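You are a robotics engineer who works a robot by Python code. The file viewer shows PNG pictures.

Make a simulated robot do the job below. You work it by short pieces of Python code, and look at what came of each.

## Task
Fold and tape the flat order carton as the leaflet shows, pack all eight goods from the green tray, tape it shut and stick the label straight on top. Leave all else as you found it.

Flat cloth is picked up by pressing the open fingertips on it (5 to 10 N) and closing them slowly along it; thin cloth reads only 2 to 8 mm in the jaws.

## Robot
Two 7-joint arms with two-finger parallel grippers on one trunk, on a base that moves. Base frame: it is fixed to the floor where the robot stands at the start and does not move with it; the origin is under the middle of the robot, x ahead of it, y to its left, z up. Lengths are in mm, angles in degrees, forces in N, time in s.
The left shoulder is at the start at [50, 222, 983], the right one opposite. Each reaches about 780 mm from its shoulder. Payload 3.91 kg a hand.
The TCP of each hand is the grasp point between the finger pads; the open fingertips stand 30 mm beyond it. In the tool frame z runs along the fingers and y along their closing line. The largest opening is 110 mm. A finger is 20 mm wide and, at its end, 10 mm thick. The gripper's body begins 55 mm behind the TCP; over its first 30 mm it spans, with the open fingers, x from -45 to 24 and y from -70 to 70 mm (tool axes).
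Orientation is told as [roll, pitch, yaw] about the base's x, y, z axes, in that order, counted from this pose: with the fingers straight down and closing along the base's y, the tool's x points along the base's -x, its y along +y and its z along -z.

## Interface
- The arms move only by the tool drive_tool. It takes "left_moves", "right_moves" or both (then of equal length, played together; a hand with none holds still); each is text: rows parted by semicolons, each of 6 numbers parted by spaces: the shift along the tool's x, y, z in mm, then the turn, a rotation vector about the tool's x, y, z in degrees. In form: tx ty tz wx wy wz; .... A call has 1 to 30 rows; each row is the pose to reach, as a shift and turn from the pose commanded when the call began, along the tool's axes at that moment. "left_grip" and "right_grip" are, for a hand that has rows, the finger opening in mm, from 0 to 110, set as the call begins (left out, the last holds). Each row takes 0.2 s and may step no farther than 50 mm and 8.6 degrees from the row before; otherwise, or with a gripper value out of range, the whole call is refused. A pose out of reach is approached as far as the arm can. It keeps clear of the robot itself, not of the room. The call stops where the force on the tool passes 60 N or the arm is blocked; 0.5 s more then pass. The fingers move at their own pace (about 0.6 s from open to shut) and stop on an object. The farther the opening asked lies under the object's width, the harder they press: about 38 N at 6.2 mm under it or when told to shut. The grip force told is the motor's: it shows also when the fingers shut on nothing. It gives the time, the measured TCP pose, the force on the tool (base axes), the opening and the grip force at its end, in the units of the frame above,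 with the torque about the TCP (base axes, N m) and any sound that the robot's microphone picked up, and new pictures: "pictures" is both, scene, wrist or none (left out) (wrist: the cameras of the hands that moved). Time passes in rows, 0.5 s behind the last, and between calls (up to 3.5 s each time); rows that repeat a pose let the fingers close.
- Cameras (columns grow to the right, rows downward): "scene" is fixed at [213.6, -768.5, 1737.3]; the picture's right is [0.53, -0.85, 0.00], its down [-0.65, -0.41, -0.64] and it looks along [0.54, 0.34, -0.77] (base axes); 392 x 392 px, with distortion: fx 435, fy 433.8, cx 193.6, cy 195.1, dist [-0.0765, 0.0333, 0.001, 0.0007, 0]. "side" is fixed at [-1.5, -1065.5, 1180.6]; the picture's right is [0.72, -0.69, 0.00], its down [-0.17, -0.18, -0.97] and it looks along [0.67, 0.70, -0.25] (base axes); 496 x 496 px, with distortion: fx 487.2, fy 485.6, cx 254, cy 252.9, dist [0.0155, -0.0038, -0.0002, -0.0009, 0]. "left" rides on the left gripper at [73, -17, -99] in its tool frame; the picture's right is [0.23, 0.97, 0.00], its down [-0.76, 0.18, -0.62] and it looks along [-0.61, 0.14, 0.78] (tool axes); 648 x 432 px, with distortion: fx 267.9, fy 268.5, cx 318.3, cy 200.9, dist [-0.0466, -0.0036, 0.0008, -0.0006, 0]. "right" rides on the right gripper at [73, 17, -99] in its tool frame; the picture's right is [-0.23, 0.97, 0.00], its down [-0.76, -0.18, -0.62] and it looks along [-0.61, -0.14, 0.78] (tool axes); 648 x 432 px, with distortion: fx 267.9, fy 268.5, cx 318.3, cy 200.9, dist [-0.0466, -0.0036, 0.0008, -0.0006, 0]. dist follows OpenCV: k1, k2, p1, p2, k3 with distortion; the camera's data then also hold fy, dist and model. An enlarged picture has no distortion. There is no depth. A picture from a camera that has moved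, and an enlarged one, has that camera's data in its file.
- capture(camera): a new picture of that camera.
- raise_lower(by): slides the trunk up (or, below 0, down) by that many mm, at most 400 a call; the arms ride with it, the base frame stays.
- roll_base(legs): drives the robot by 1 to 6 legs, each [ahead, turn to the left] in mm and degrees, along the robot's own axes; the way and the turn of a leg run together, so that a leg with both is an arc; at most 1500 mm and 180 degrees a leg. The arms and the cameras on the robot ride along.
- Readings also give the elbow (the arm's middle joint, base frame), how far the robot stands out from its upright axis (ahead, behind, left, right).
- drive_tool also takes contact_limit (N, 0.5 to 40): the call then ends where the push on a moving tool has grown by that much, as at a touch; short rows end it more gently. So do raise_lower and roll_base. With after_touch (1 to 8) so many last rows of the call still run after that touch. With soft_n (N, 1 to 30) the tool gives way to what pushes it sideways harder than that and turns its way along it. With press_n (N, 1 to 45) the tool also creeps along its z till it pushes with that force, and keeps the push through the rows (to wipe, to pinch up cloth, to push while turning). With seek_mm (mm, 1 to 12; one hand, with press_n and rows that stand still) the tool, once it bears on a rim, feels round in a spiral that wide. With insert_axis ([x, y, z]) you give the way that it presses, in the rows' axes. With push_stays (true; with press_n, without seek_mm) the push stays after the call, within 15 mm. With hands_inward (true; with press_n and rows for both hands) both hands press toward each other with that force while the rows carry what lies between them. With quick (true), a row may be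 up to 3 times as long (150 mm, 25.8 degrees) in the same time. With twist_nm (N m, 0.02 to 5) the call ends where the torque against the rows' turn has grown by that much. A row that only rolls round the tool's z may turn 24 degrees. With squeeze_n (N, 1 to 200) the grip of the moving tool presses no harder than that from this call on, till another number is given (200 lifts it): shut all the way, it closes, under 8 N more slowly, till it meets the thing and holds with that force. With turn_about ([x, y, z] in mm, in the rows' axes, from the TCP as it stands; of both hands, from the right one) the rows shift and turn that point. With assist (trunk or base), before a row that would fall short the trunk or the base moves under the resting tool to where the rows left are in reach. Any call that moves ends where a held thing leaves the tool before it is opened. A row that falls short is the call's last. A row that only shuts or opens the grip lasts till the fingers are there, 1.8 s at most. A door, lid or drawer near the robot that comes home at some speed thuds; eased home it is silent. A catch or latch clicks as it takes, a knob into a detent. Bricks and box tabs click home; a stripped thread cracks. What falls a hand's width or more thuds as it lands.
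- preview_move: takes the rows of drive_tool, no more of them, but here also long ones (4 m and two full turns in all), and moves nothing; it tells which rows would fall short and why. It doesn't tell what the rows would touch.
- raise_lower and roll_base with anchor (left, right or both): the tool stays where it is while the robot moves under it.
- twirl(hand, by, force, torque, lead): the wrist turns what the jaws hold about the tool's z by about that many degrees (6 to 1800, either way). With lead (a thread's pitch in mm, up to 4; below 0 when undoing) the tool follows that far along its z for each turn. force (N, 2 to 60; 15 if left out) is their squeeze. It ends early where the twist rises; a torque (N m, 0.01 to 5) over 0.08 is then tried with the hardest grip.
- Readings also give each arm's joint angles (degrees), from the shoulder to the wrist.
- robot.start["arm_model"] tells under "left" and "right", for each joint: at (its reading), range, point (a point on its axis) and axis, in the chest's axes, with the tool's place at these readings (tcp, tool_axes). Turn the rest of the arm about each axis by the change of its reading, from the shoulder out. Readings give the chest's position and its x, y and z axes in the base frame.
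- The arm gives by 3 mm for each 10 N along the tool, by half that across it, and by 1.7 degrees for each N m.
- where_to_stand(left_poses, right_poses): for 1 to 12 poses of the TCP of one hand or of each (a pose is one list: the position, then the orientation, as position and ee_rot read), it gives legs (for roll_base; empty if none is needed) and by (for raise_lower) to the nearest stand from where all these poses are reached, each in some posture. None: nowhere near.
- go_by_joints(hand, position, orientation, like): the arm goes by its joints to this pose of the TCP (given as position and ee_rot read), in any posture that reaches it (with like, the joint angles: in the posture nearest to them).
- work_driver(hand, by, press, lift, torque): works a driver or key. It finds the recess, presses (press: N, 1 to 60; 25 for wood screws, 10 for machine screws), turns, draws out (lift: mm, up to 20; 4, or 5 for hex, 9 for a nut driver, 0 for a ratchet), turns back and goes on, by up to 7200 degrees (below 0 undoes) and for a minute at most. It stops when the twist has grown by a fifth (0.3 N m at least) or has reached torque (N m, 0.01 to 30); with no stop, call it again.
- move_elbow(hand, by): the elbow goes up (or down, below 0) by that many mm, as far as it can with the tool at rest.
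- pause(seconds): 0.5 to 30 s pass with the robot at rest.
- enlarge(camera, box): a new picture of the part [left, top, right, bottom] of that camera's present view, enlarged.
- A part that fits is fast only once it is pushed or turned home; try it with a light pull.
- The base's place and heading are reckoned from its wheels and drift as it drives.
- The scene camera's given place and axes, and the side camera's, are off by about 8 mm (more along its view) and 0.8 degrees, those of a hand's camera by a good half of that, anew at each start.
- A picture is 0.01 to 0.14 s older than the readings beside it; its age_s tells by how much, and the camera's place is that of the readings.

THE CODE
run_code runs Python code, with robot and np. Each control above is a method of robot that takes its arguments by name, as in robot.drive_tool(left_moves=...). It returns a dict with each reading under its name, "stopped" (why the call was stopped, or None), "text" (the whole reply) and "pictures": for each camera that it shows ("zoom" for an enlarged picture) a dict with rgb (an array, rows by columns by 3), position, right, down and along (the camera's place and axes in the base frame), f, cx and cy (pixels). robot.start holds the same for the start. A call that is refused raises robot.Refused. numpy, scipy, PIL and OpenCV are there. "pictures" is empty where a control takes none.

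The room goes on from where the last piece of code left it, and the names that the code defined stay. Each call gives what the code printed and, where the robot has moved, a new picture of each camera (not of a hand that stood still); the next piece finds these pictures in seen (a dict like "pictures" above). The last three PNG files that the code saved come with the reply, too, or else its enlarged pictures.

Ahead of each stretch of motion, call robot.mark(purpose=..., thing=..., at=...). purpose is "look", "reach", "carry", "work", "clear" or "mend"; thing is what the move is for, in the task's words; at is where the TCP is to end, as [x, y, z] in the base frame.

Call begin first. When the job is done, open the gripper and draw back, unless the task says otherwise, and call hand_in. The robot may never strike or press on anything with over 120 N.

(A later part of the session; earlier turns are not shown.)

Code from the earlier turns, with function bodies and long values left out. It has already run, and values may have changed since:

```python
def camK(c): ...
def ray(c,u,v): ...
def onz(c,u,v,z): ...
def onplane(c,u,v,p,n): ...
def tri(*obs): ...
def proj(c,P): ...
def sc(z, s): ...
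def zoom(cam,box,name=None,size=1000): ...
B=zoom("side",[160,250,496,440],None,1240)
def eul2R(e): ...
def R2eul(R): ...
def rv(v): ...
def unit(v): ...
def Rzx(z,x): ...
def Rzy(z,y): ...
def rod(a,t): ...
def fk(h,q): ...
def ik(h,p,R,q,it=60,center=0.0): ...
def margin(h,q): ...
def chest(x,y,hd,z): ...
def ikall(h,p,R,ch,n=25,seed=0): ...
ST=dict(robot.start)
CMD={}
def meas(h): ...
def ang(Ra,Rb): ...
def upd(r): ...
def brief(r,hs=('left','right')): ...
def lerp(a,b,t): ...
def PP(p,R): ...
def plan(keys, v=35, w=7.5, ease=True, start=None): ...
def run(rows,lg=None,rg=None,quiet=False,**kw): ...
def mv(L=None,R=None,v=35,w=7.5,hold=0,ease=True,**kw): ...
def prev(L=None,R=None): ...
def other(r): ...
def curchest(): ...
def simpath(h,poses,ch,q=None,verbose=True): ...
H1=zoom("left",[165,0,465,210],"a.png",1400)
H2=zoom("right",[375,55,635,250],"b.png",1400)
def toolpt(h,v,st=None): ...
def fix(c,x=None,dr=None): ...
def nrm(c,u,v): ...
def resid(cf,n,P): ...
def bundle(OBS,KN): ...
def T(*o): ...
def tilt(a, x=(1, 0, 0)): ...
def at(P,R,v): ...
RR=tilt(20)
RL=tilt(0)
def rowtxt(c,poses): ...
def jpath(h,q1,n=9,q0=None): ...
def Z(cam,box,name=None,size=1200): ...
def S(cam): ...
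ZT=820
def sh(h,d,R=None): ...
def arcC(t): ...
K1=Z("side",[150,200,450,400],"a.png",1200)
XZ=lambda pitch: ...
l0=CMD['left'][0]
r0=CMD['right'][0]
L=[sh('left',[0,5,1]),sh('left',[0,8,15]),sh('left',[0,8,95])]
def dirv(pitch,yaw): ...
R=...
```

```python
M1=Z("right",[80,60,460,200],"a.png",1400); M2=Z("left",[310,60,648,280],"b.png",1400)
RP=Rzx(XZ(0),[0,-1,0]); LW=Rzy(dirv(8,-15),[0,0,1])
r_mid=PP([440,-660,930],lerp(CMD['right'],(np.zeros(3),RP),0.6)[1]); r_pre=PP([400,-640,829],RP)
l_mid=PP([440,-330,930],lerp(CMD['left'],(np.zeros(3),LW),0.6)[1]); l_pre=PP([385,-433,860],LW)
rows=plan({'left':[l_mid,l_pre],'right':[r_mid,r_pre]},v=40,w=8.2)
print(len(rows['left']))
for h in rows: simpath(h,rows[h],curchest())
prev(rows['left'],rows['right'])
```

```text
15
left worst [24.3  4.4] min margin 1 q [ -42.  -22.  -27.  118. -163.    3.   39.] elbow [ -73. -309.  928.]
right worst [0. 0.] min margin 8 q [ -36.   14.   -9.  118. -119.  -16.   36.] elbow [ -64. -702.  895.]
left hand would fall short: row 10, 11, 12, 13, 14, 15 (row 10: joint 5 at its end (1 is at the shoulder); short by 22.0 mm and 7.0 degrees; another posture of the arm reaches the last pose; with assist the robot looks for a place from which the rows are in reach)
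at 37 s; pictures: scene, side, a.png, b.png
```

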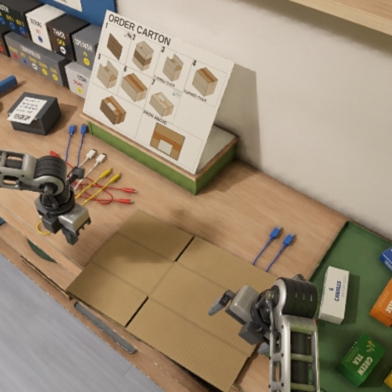

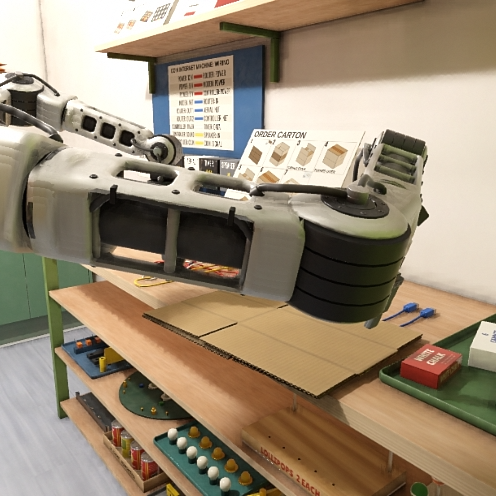

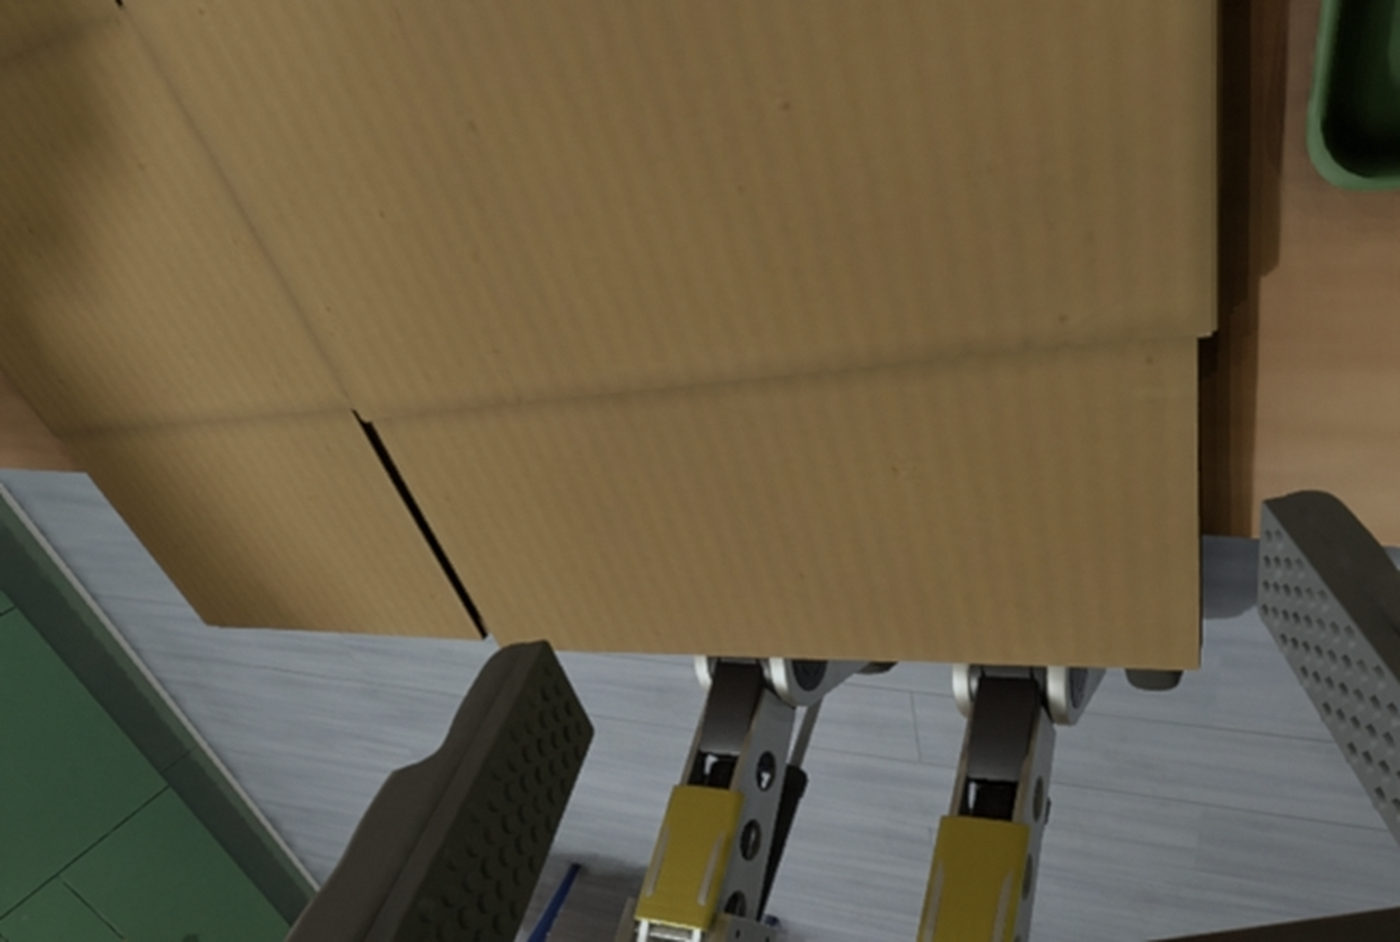

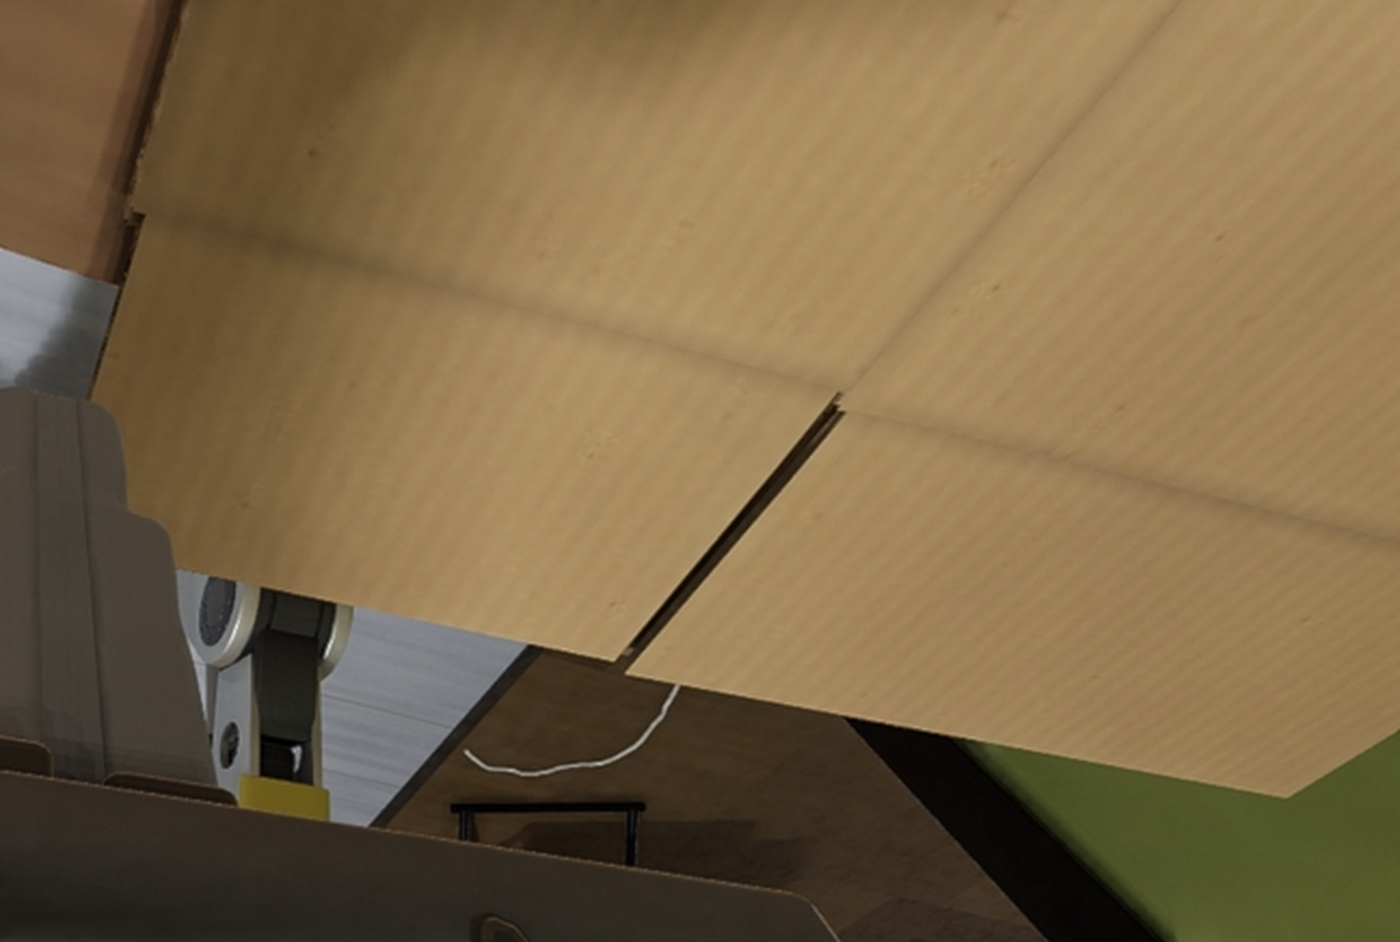

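```python
for k,o in {'nr':[(M1,1199,668),(M2,1286,798)],'slot short':[(M1,482,639),(M2,615,662)],'slot in':[(M1,360,416),(M2,842,403)],'an':[(M1,63,438),(M2,133,211)]}.items(): print(k,T(*o))
print('cn',onz(fix(M1),1216,333,833),'slot long',onz(fix(M2),626,673,832),'nl',onz(fix(M1),208,625,826),'table edge',onz(fix(M1),1230,536,ZT),onz(fix(M1),40,470,ZT),onz(fix(M2),60,266,ZT))
def rot_about(pose,p,axis,a):
    Q=rv(unit(axis)*a); return (Q@(pose[0]-np.array(p,float))+p,Q@pose[1])
g=PP([455,-640,829],RP)
seq=[r_mid,r_pre,g]+[rot_about(g,[548,-640,829],[0,1,0],a) for a in (8,16,24,32)]
rows=plan({'right':seq},v=40,w=8.2); simpath('right',rows['right'],curchest()); prev(R=rows['right'])
o=ikall('left',*l_pre,curchest(),n=14)
for m,q,e in o: print(m,q.round(),e.round())
ql=[q for m,q,e in o if q[4]>60 and q[5]>0][0]; jpath('left',ql)
```

```text
nr (array([ 456.1, -709. ,  833. ]), [0.2, 0.2])
slot short (array([ 460.9, -450.2,  833.4]), [0.6, 0.6])
slot in (array([ 547.9, -453.4,  833.7]), [0.3, 0.3])
an (array([ 549.3, -275.1,  824.1]), [0.0, 0.0])
cn [ 545.7 -713.2  833. ] slot long [ 455.9 -457.9  832. ] nl [ 461.2 -278.6  826. ] table edge [ 489.6 -715.7  820. ] [ 536.1 -234.4  820. ] [ 532.5 -262.8  820. ]
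right worst [17.9  5.2] min margin 1 q [ -10.  -22.   18.  132. -163.   63.   55.] elbow [  63. -531.  865.]
right hand would fall short: row 17, 18, 19, 20 (row 17: the arm would meet the robot's body; short by 6.0 mm and 4.0 degrees; another posture of the arm reaches the last pose; with assist the robot looks for a place from which the rows are in reach)
26 [-16.  10. -52. 118. -72. -41. -26.] [  29. -157.  855.]
26 [ 10.  22. -77. 118. -63. -68. -12.] [ 154. -101.  864.]
14 [-10.  14. -57. 118. 110.  48. 158.] [  58. -137.  852.]
1 [ -42.  -22.  -27.  118. -163.    3.   39.] [ -73. -309.  928.]
1 [ -42.  -22.  -28.  118.    1.   -4. -125.] [ -72. -309.  928.]
 tcp [ 536. -253.  945.] z [-0.0, -0.0, -1.0] elbow [ 349.  -53. 1227.] wrist [ 537. -252. 1135.]
 tcp [ 420. -359.  901.] z [-0.46, -0.33, -0.82] elbow [ 368.  -66. 1162.] wrist [ 508. -295. 1057.]
 tcp [ 323. -439.  928.] z [-0.75, -0.56, -0.35] elbow [ 370.  -77. 1093.] wrist [ 464. -332.  995.]
 tcp [ 277. -486.  993.] z [-0.72, -0.66, 0.22] elbow [ 353.  -89. 1025.] wrist [ 414. -361.  951.]
 tcp [ 289. -501. 1050.] z [-0.39, -0.63, 0.68] elbow [318. -99. 963.] wrist [ 362. -382.  922.]
 tcp [ 338. -492. 1066.] z [0.12, -0.51, 0.85] elbow [ 268. -109.  911.] wrist [ 314. -394.  905.]
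 tcp [ 388. -471. 1028.] z [0.61, -0.38, 0.69] elbow [ 204. -119.  873.] wrist [ 273. -399.  896.]
 tcp [ 409. -449.  950.] z [0.91, -0.28, 0.31] elbow [ 133. -128.  853.] wrist [ 236. -395.  891.]
 tcp [ 385. -433.  860.] z [0.96, -0.26, -0.14] elbow [  58. -137.  852.] wrist [ 203. -384.  886.]
at 37 s; pictures: scene, side
```

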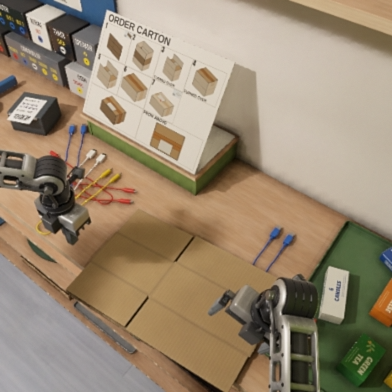

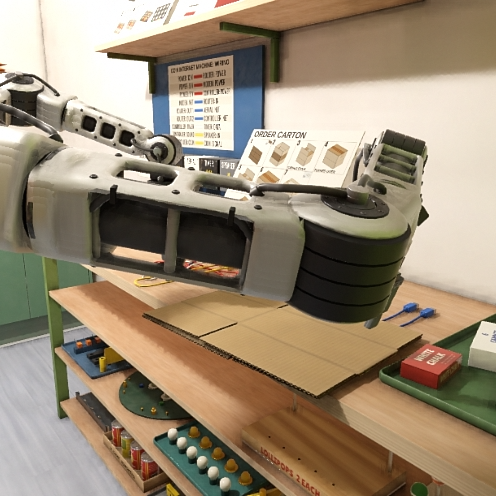

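```python
c,C=curchest()
def qnear(h,pose,q): 
    c,C=curchest(); q,e,a=ik(h,C.T@(pose[0]-c),C.T@pose[1],q); print(h,q.round(),round(e,1),round(a,1),'margin',round(margin(h,q))); return q
r_pre=PP([400,-645,829],RP); l_pre=PP([385,-433,860],LW)
qr=qnear('right',r_pre,[-20,35,-30,118,-84,-38,18]); jpath('right',qr)
ql=qnear('left',l_pre,[-10,14,-57,118,-70,-48,-22]); jpath('left',ql)
rows=plan({'right':seq[2:]},v=40,w=8.2,start={'right':r_pre}); simpath('right',rows['right'],curchest(),q=qr)
```

```text
right [-27.  39. -29. 118. -91. -42.  23.] 0.0 0.0 margin 26
 tcp [ 542. -684.  965.] z [-0.0, 0.34, -0.94] elbow [ 281. -860. 1090.] wrist [ 543. -749. 1143.]
 tcp [ 547. -629.  911.] z [0.1, 0.51, -0.85] elbow [ 271. -855. 1048.] wrist [ 528. -726. 1073.]
 tcp [ 542. -580.  873.] z [0.22, 0.66, -0.72] elbow [ 251. -850. 1008.] wrist [ 501. -706. 1010.]
 tcp [ 531. -544.  850.] z [0.35, 0.76, -0.55] elbow [ 222. -844.  973.] wrist [ 464. -688.  954.]
 tcp [ 516. -526.  839.] z [0.51, 0.78, -0.37] elbow [ 185. -838.  944.] wrist [ 420. -674.  909.]
 tcp [ 499. -528.  834.] z [0.68, 0.71, -0.21] elbow [ 142. -833.  923.] wrist [ 370. -662.  873.]
 tcp [ 476. -551.  832.] z [0.84, 0.54, -0.09] elbow [  95. -827.  912.] wrist [ 317. -654.  848.]
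 tcp [ 445. -592.  830.] z [0.96, 0.29, -0.02] elbow [  45. -820.  911.] wrist [ 263. -648.  834.]
 tcp [ 400. -645.  829.] z [1.0, 0.0, -0.0] elbow [  -5. -814.  922.] wrist [ 210. -645.  829.]
left [-10.  14. -58. 118. -70. -48. -22.] 0.0 0.0 margin 26
 tcp [ 536. -253.  945.] z [-0.0, -0.0, -1.0] elbow [ 349.  -53. 1227.] wrist [ 537. -252. 1135.]
 tcp [ 492. -354.  877.] z [-0.08, -0.31, -0.95] elbow [ 368.  -65. 1162.] wrist [ 508. -295. 1057.]
 tcp [ 433. -447.  848.] z [-0.17, -0.61, -0.78] elbow [ 370.  -77. 1093.] wrist [ 464. -332.  995.]
 tcp [ 380. -521.  854.] z [-0.18, -0.84, -0.51] elbow [ 353.  -88. 1025.] wrist [ 414. -361.  951.]
 tcp [ 350. -567.  884.] z [-0.06, -0.98, -0.2] elbow [318. -99. 963.] wrist [ 362. -381.  922.]
 tcp [ 349. -581.  916.] z [0.18, -0.98, 0.05] elbow [ 268. -109.  911.] wrist [ 314. -394.  905.]
 tcp [ 368. -560.  927.] z [0.5, -0.85, 0.16] elbow [ 205. -119.  873.] wrist [ 273. -399.  896.]
 tcp [ 388. -508.  908.] z [0.8, -0.59, 0.09] elbow [ 133. -128.  853.] wrist [ 236. -395.  891.]
 tcp [ 385. -433.  860.] z [0.96, -0.26, -0.14] elbow [  58. -137.  852.] wrist [ 203. -384.  886.]
right worst [0. 0.] min margin 11 q [  4.  48. -33. 133.  -4. -65. -33.] elbow [ 117. -852.  937.]
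at 37 s; pictures: none, as the robot has not moved
```

```python
r_up=PP([400,-660,925],Rzx(XZ(5),[0,-1,0])); l_up=PP([400,-330,950],Rzy(dirv(8,-15),[0,0,1]))
qr=qnear('right',r_up,[-10,35,-30,125,-64,-45,0]); jpath('right',qr)
ql=qnear('left',l_up,[0,24,-57,125,-60,-58,-22]); jpath('left',ql)
```

```text
right [-29.  52. -22. 141. -57. -48.  -2.] 0.0 0.0 margin 3
 tcp [ 542. -684.  965.] z [-0.0, 0.34, -0.94] elbow [ 281. -860. 1090.] wrist [ 543. -749. 1143.]
 tcp [ 536. -620.  927.] z [0.09, 0.57, -0.82] elbow [ 265. -861. 1051.] wrist [ 519. -728. 1082.]
 tcp [ 522. -567.  911.] z [0.19, 0.76, -0.63] elbow [ 240. -862. 1016.] wrist [ 485. -710. 1030.]
 tcp [ 505. -533.  911.] z [0.32, 0.86, -0.4] elbow [ 209. -863.  987.] wrist [ 444. -696.  988.]
 tcp [ 490. -522.  921.] z [0.49, 0.85, -0.19] elbow [ 172. -863.  966.] wrist [ 398. -684.  958.]
 tcp [ 477. -534.  932.] z [0.67, 0.74, -0.03] elbow [ 132. -864.  953.] wrist [ 350. -675.  939.]
 tcp [ 460. -565.  937.] z [0.84, 0.54, 0.04] elbow [  91. -865.  950.] wrist [ 301. -668.  930.]
 tcp [ 436. -609.  934.] z [0.96, 0.29, 0.01] elbow [  50. -866.  955.] wrist [ 254. -664.  931.]
 tcp [ 400. -660.  925.] z [1.0, 0.0, -0.09] elbow [  11. -867.  969.] wrist [ 211. -660.  942.]
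left [ -2.  37. -53. 143. -46. -59. -29.] 1.1 0.1 margin 1
 tcp [ 536. -253.  945.] z [-0.0, -0.0, -1.0] elbow [ 349.  -53. 1227.] wrist [ 537. -252. 1135.]
 tcp [ 482. -355.  892.] z [-0.1, -0.37, -0.92] elbow [ 361.  -52. 1166.] wrist [ 501. -285. 1067.]
 tcp [ 422. -439.  884.] z [-0.17, -0.69, -0.71] elbow [ 359.  -51. 1105.] wrist [ 455. -308. 1018.]
 tcp [ 380. -496.  912.] z [-0.14, -0.91, -0.4] elbow [ 342.  -48. 1047.] wrist [ 407. -323.  987.]
 tcp [ 365. -518.  953.] z [0.02, -1.0, -0.09] elbow [312. -46. 995.] wrist [ 361. -329.  970.]
 tcp [ 374. -507.  986.] z [0.29, -0.95, 0.12] elbow [271. -42. 951.] wrist [ 319. -326.  963.]
 tcp [ 395. -466.  997.] z [0.59, -0.78, 0.18] elbow [221. -38. 919.] wrist [ 282. -317.  963.]
 tcp [ 408. -404.  983.] z [0.84, -0.54, 0.08] elbow [166. -33. 899.] wrist [ 249. -301.  967.]
 tcp [ 401. -330.  949.] z [0.96, -0.26, -0.14] elbow [107. -29. 894.] wrist [ 219. -282.  975.]
at 37 s; pictures: none, as the robot has not moved
```

```python
sv=list(ST['chest position']); ST['chest position']=[sv[0],sv[1],sv[2]+50]
r_up=PP([400,-650,870],Rzx(XZ(0),[0,-1,0])); l_up=PP([390,-370,900],Rzy(dirv(8,-15),[0,0,1]))
qr=qnear('right',r_up,[-15,40,-35,120,-84,-45,20]); jpath('right',qr)
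ql=qnear('left',l_up,[-5,20,-57,122,-65,-50,-22]); jpath('left',ql)
qnear('left',PP([490,-462,845],LW),ql)
ST['chest position']=sv
```

```text
right [-22.  44. -36. 116. -89. -48.  26.] 0.1 0.0 margin 28
 tcp [ 542. -684. 1015.] z [-0.0, 0.34, -0.94] elbow [ 281. -860. 1140.] wrist [ 543. -749. 1193.]
 tcp [ 549. -634.  961.] z [0.11, 0.51, -0.85] elbow [ 269. -857. 1101.] wrist [ 528. -730. 1123.]
 tcp [ 547. -590.  922.] z [0.24, 0.65, -0.72] elbow [ 249. -854. 1064.] wrist [ 501. -713. 1059.]
 tcp [ 537. -558.  896.] z [0.38, 0.74, -0.56] elbow [ 222. -851. 1031.] wrist [ 465. -698. 1003.]
 tcp [ 523. -542.  882.] z [0.54, 0.75, -0.39] elbow [ 188. -848. 1005.] wrist [ 421. -684.  956.]
 tcp [ 504. -545.  875.] z [0.7, 0.68, -0.23] elbow [ 149. -844.  986.] wrist [ 371. -673.  919.]
 tcp [ 480. -565.  872.] z [0.85, 0.52, -0.11] elbow [ 106. -841.  975.] wrist [ 318. -663.  893.]
 tcp [ 446. -602.  870.] z [0.96, 0.28, -0.03] elbow [  61. -837.  973.] wrist [ 264. -656.  876.]
 tcp [ 400. -650.  870.] z [1.0, 0.0, -0.0] elbow [  16. -834.  980.] wrist [ 210. -650.  870.]
left [-10.  27. -55. 123. -68. -48. -14.] 0.0 0.0 margin 21
 tcp [ 536. -253.  995.] z [-0.0, -0.0, -1.0] elbow [ 349.  -53. 1277.] wrist [ 537. -252. 1185.]
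 tcp [ 493. -347.  930.] z [-0.08, -0.32, -0.94] elbow [ 364.  -58. 1212.] wrist [ 508. -286. 1109.]
 tcp [ 440. -430.  902.] z [-0.15, -0.62, -0.77] elbow [ 363.  -61. 1145.] wrist [ 468. -312. 1049.]
 tcp [ 396. -493.  907.] z [-0.13, -0.85, -0.51] elbow [ 344.  -64. 1081.] wrist [ 421. -332. 1004.]
 tcp [ 373. -529.  930.] z [0.0, -0.97, -0.23] elbow [ 309.  -67. 1023.] wrist [ 373. -344.  973.]
 tcp [ 375. -532.  952.] z [0.25, -0.97, -0.01] elbow [261. -68. 975.] wrist [ 328. -348.  952.]
 tcp [ 389. -504.  956.] z [0.55, -0.83, 0.09] elbow [202. -69. 941.] wrist [ 286. -345.  939.]
 tcp [ 400. -447.  938.] z [0.81, -0.58, 0.03] elbow [136. -70. 923.] wrist [ 246. -336.  931.]
 tcp [ 390. -370.  900.] z [0.96, -0.26, -0.14] elbow [ 67. -70. 923.] wrist [ 208. -321.  926.]
left [  7.   6. -55.  90. -70. -41.  -7.] 0.1 0.0 margin 29
at 37 s; pictures: none, as the robot has not moved
```

```python
def handpts(h,w):
    s=-1 if h=='left' else 1; yb=max(58,w/2+16); P=[]
    for sx in(-1,1):
        for sy in(-1,1):
            P+=[[10*sx,sy*(w/2+10),30],[11*sx,sy*(w/2+15),6],[12*sx,sy*(w/2+17),-55],[24*sx,sy*yb,-55],[26*sx,sy*60,-105]]
            P+=[[73+sx*22,s*17+sy*20,-95],[78+sx*22,s*17+sy*20,-130],[-45,sy*28,-58],[-45,sy*28,-105],[42*sx,42*sy,-135]]
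    return np.array(P,float)
def lowest(h,poses,w,xmin=450):
    o=[]
    for p,R in poses:
        P=p+handpts(h,w)@R.T; P=P[P[:,0]>xmin]
        o.append(round(P[:,2].min()) if len(P) else None)
    return o
def jposes(h,q1,n=15):
    q0=np.array(ST[h+'_joint angles']);c,C=curchest()
    return [(C@fk(h,q0+(q1-q0)*t)[0]+c,C@fk(h,q0+(q1-q0)*t)[1]) for t in np.linspace(0,1,n)]
robot.mark(purpose="reach",thing="carton's overhanging flaps",at=[455,-645,829])
r=other(robot.raise_lower(by=50))
r_up=PP([400,-650,915],Rzx(XZ(0),[0,-1,0]))
qr=qnear('right',r_up,[-15,40,-35,120,-84,-45,20]); ql=qnear('left',l_up,[-5,20,-57,122,-65,-50,-22])
lr=lowest('right',jposes('right',qr),110); ll=lowest('left',jposes('left',ql),0); print(lr,ll)
if min(a for a in lr+ll if a)>850:
    robot.mark(purpose="reach",thing="gap between the carton's flaps",at=l_up[0].tolist())
    r=other(robot.go_by_joints(hand="left",position=l_up[0].tolist(),orientation=R2eul(l_up[1]).tolist(),like=ql.tolist()))
    robot.mark(purpose="reach",thing="carton's overhanging flaps",at=[455,-645,829])
    r=other(robot.go_by_joints(hand="right",position=r_up[0].tolist(),orientation=R2eul(r_up[1]).tolist(),like=qr.tolist()))
```

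```text
t=37.9 stop=None
 l p[537.1, -254.9, 995.1] e[0.2, 0.0, -180.0] F[-0.3, -0.9, -0.6] T[-0.03, 0.0, -0.02] w0.0 g28.9 q[111, 32, -122, 90, -71, 70, 51]
 r p[540.8, -685.7, 1014.9] e[-20.1, -0.3, -179.9] F[0.5, 0.6, -0.4] T[-0.03, 0.02, 0.0] w110.2 g0.1 q[73, 51, -64, 83, -84, 92, 29]
base [46.7, -412.0, -1.2] chest [42.9, -412.7, 1191.1] out [605.0, 293.0, 441.0, 510.0]
right [-24.  47. -32. 126. -80. -48.  16.] 0.1 0.0 margin 18
left [-10.  27. -55. 123. -67. -48. -14.] 0.0 0.0 margin 21
[965, 928, 898, 875, 858, 847, 842, 840, 841, 842, 843, 844, 846, 850, None] [964, 922, 892, 876, 901, 917, 936, 934, 933, None, None, None, None, None, None]
at 38 s; pictures: scene, right, left, side
```

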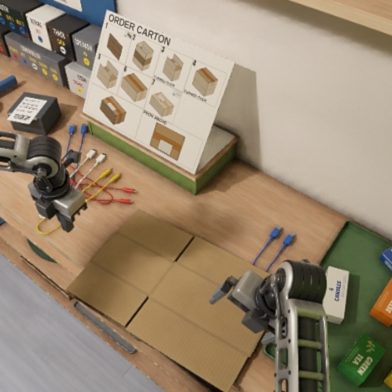

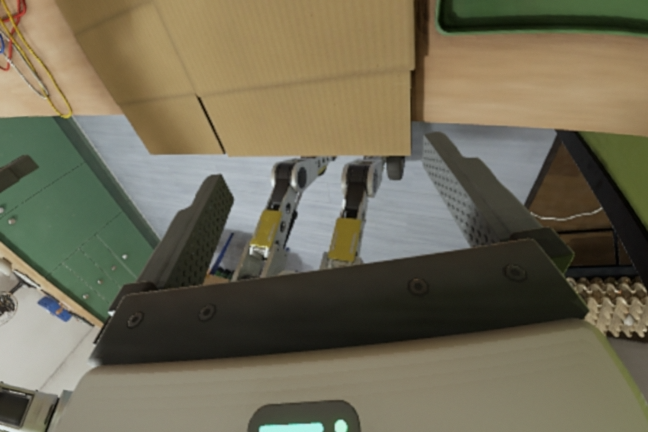

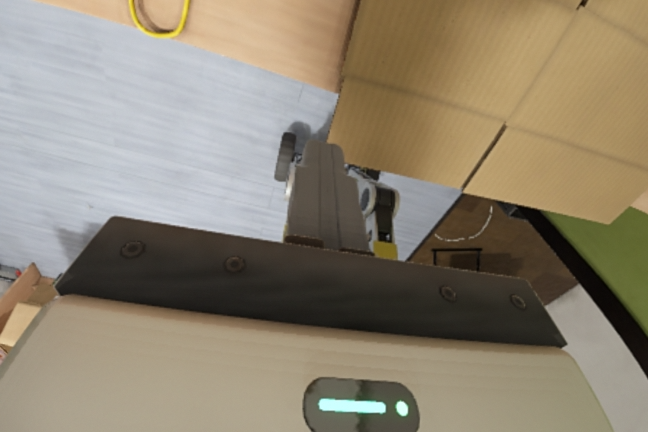

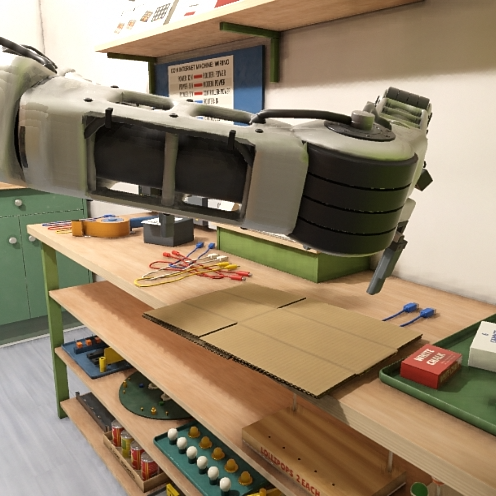

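```python
def jkeys(h,qs,n=6):
    c,C=curchest(); q=np.array(ST[h+'_joint angles'],float); out=[]
    for q1 in qs:
        for t in np.linspace(0,1,n+1)[1:]:
            p,R,_,_=fk(h,q+(np.array(q1)-q)*t); out.append((C@p+c,C@R))
        q=np.array(q1,float)
    return out
g=PP([454,-645,829],RP); r_pre=PP([405,-645,829],RP)
tail=[r_pre,g]+[rot_about(g,[547,-645,829],[0,1,0],a) for a in (16,32)]
ks=jkeys('right',[qr],n=6)
rows=plan({'right':ks+tail},v=45,w=8.4); print(len(rows['right']),lowest('right',rows['right'],36))
simpath('right',rows['right'],curchest()); 
prev(R=ks+tail)
l_in=PP([490,-466,845],LW)
kl=jkeys('left',[ql],n=6)
prev(L=kl+[PP([400,-442,858],LW),l_in])
```

```text
23 [962, 932, 907, 893, 879, 876, 874, 868, 874, 868, 879, 881, 883, 887, None, None, None, 801, 801, 814, 824, 833, 839]
right worst [0. 0.] min margin 19 q [  3.  49. -38. 125. -11. -57. -26.] elbow [ 109. -855.  989.]
every row is in reach
every row is in reach
at 38 s; pictures: scene, side
```

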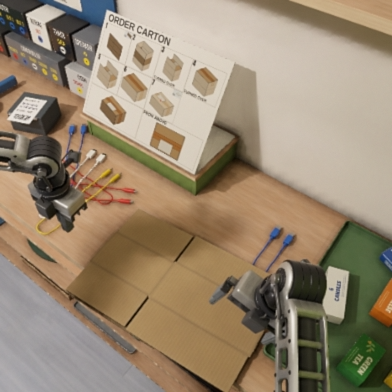

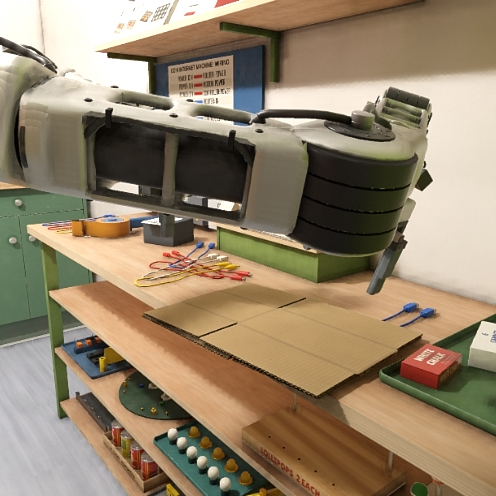

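```python
robot.mark(purpose="reach",thing="gap between the carton's flaps",at=l_up[0].tolist())
r=mv(L=kl,v=45,w=8.4)
robot.mark(purpose="reach",thing="carton's overhanging right flaps",at=g[0].tolist())
r=mv(R=ks+[r_pre],v=45,w=8.4,rg=34)
```

```text
t=43.2 stop=None
 l p[391.2, -370.2, 901.1] e[81.8, 0.3, -105.0] F[-0.7, 0.0, 0.1] T[-0.01, 0.02, 0.0] w0.0 g28.4 q[8, 35, -74, 123, -64, -63, -6]
  left joints allow a turn about the tool's z of: [210.0, -70.0]
t=47.2 stop=None
 r p[405.0, -643.1, 830.1] e[-90.3, 0.1, 89.8] F[0.2, -0.1, 0.1] T[0.03, 0.02, 0.03] w33.9 g0.0 q[-20, 37, -36, 106, -99, -46, 33]
  right joints allow a turn about the tool's z of: [140.0, -250.0]
at 47 s; pictures: scene, right, left, side
```

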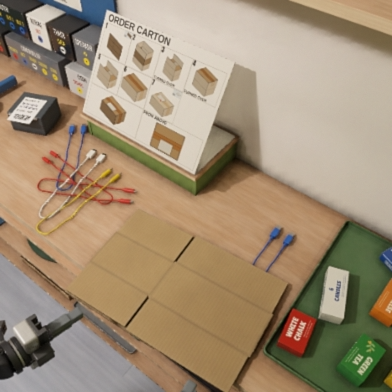

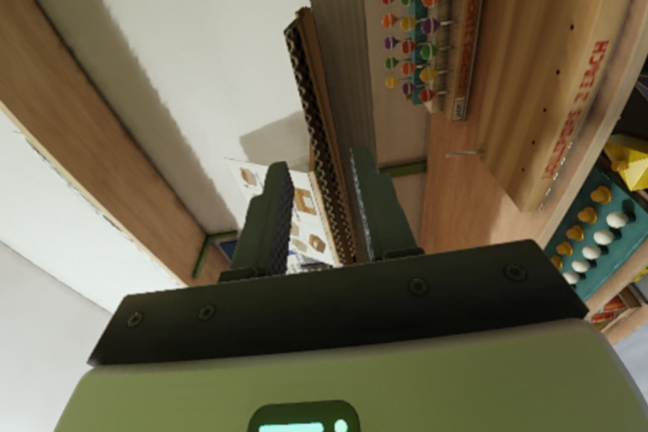

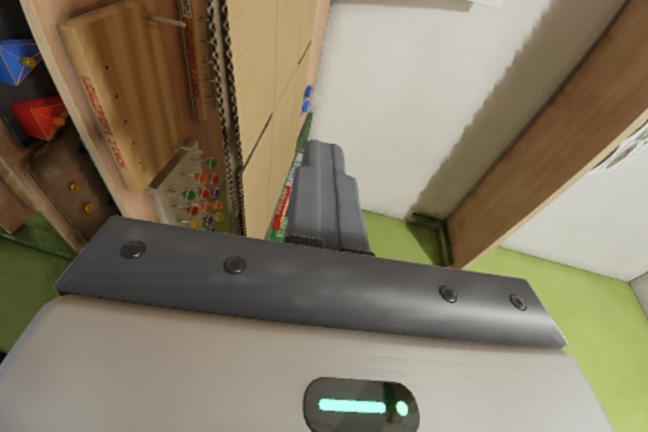

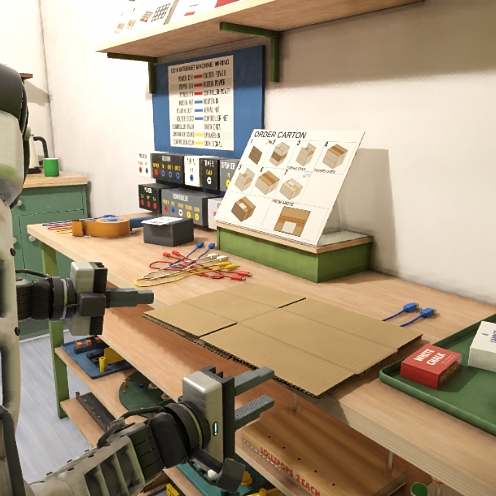

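```python
N1=Z("right",[250,0,420,270],None,1000)
Rr=S('right')
print(onplane(fix(Rr),310,140,[456,0,0],[1,0,0]),onplane(fix(Rr),326,140,[460,0,0],[1,0,0]),onplane(fix(Rr),286,30,[456,0,0],[1,0,0]))
robot.mark(purpose="reach",thing="carton's overhanging right flaps",at=[459,-645,828])
r=mv(R=[PP([459,-645,827],RP)],v=20,quiet=True)
r=mv(R=[sh('right',[0,0,0])],rg=0,hold=1)
```

```text
[ 456.  -652.6  834.8] [ 460.  -648.7  825.8] [ 456. -710.  833.]
t=49.4 stop=None
 r p[459.5, -644.8, 827.6] e[-90.4, 0.2, 89.7] F[-0.3, -0.4, 0.3] T[-0.07, -0.1, -0.03] w8.3 g37.8 q[-12, 34, -35, 100, -95, -40, 32]
  right joints allow a turn about the tool's z of: [140.0, -250.0]
at 49 s; pictures: scene, right, side, 072_zoom.png
```

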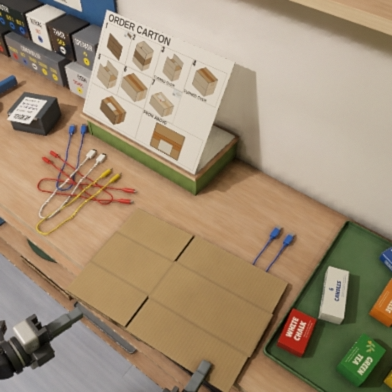

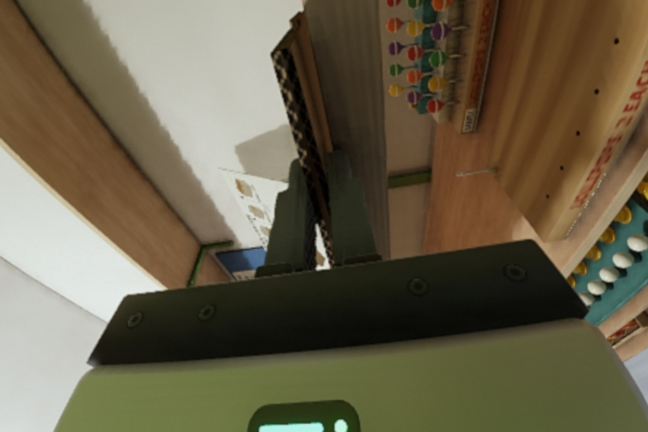

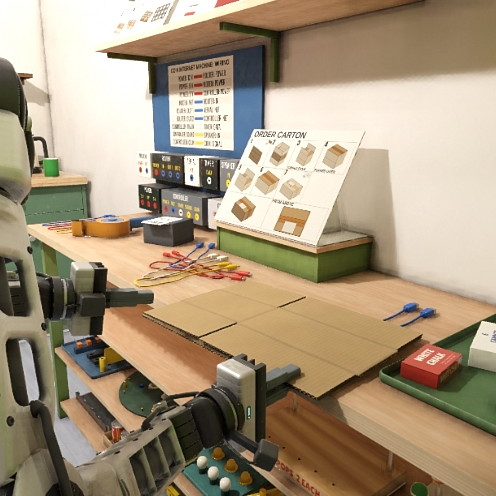

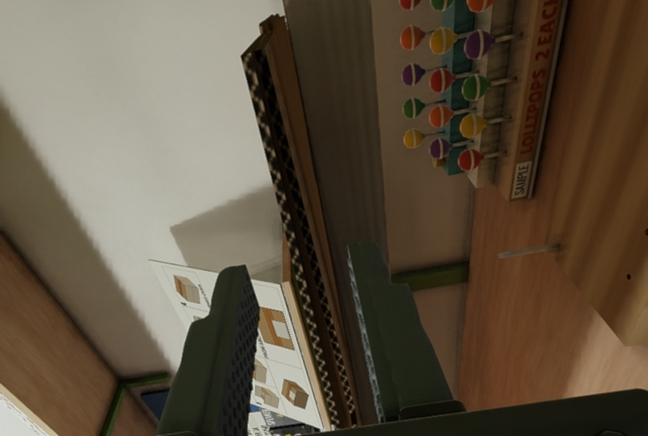

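```python
g0=CMD['right']; CR=np.array([547.5,-645,828.5])
robot.mark(purpose="work",thing="carton's right flaps: bend up",at=rot_about(g0,CR,[0,1,0],33)[0].tolist())
r=mv(R=[rot_about(g0,CR,[0,1,0],a) for a in (5.5,11,16.5,22,27.5,33)],w=5,hold=3)
K1=Z("side",[120,260,400,430],"a.png",1400)
```

```text
t=51.7 stop=None
 r p[472.6, -644.0, 879.9] e[-60.0, -0.1, 90.0] F[-2.2, -0.9, 4.1] T[0.1, -1.44, -0.11] w13.6 g38.9 q[1, 47, -36, 124, -14, -55, -27]
  right joints allow a turn about the tool's z of: [140.0, -210.0]
at 52 s; pictures: scene, right, side, a.png
```

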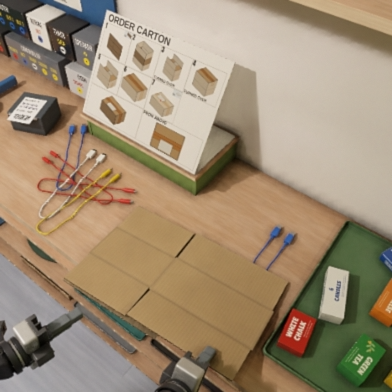

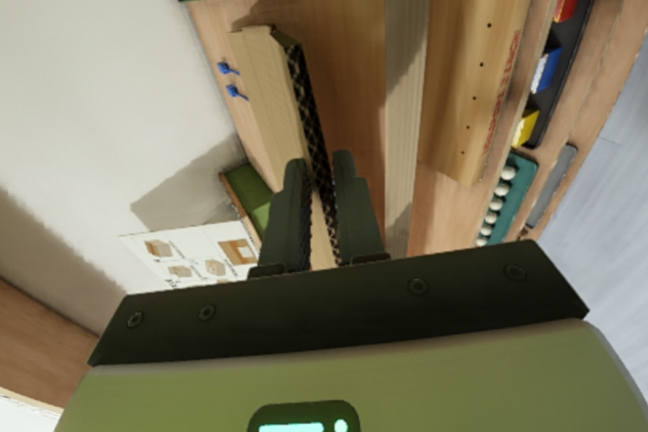

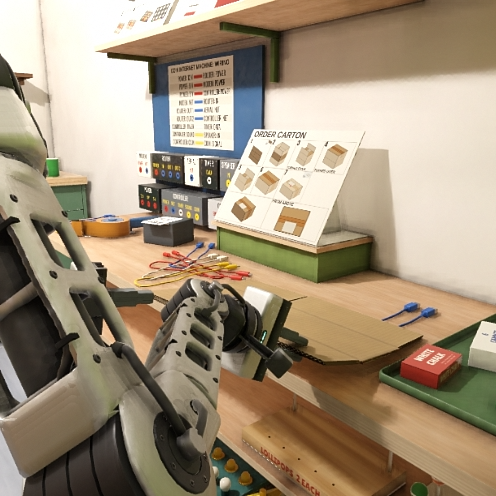

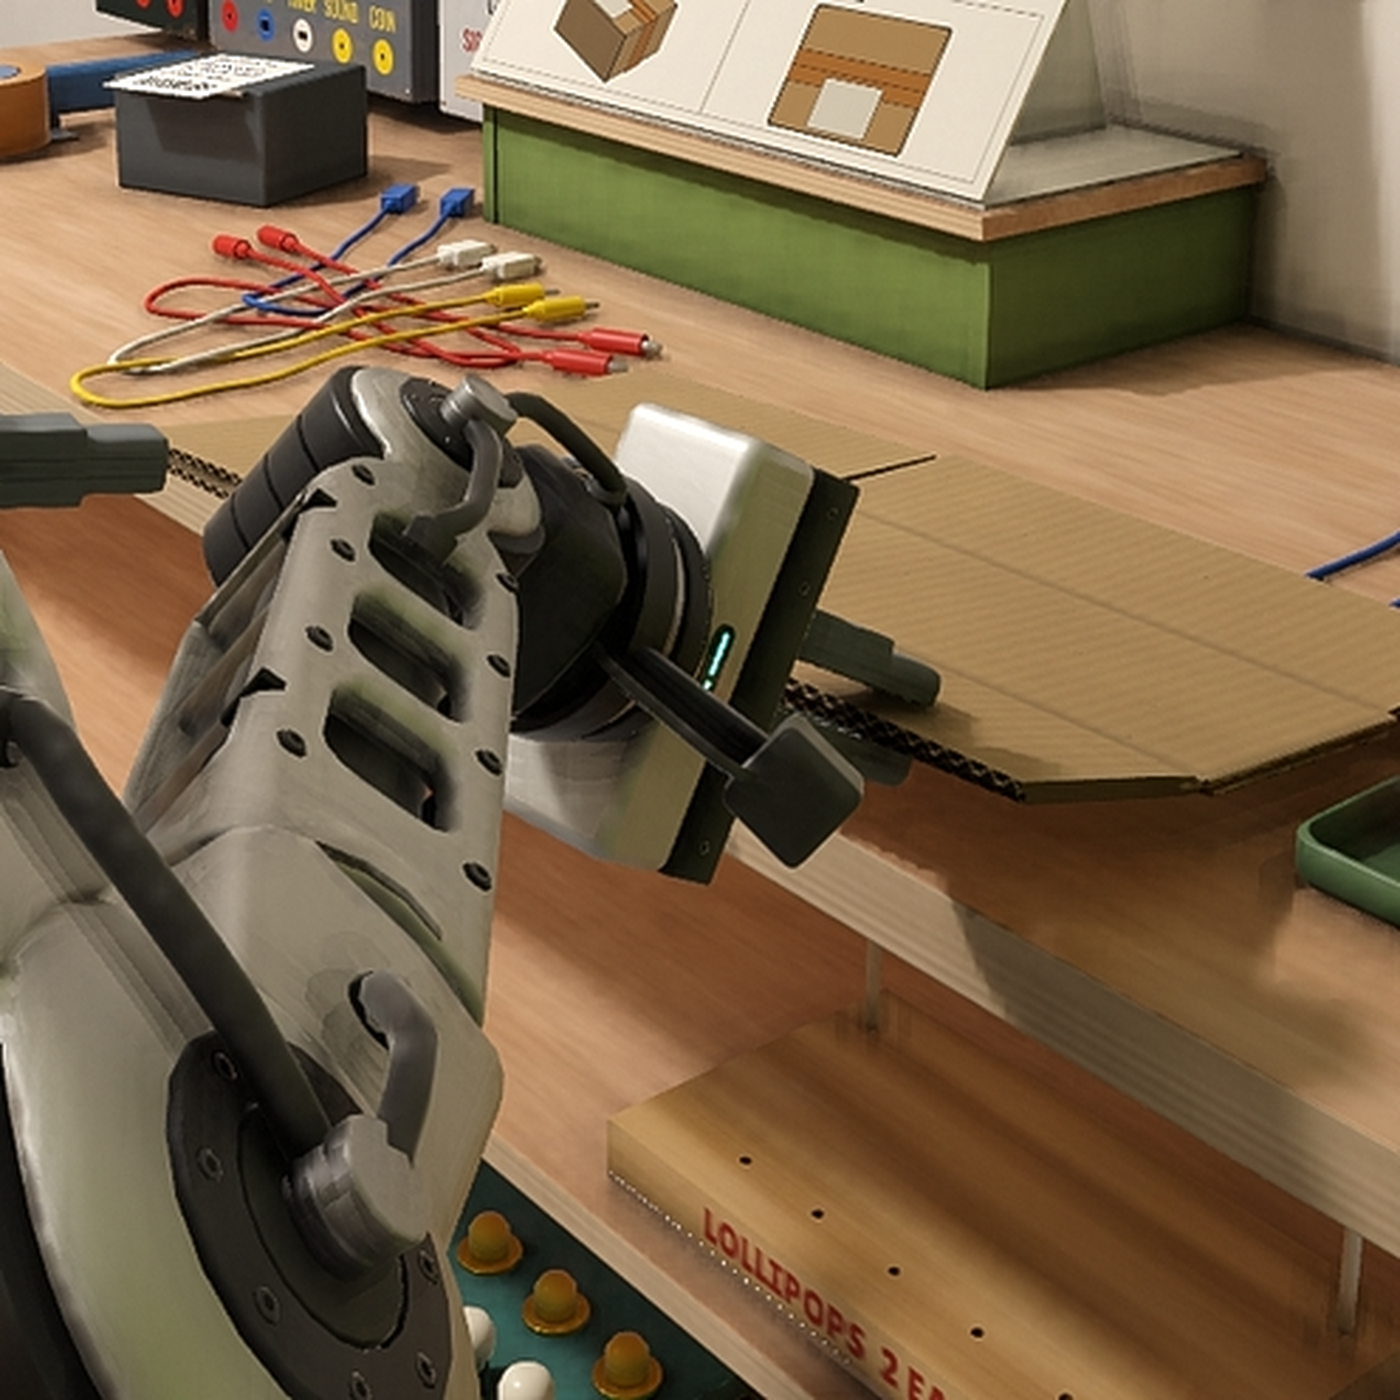

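```python
N1=Z("left",[150,0,400,250],"a.png",1300); N2=Z("scene",[55,200,300,392],"b.png",1200); N3=Z("right",[200,0,400,280],"c.png",1300)
```

```text
at 52 s; pictures: a.png, b.png, c.png
```

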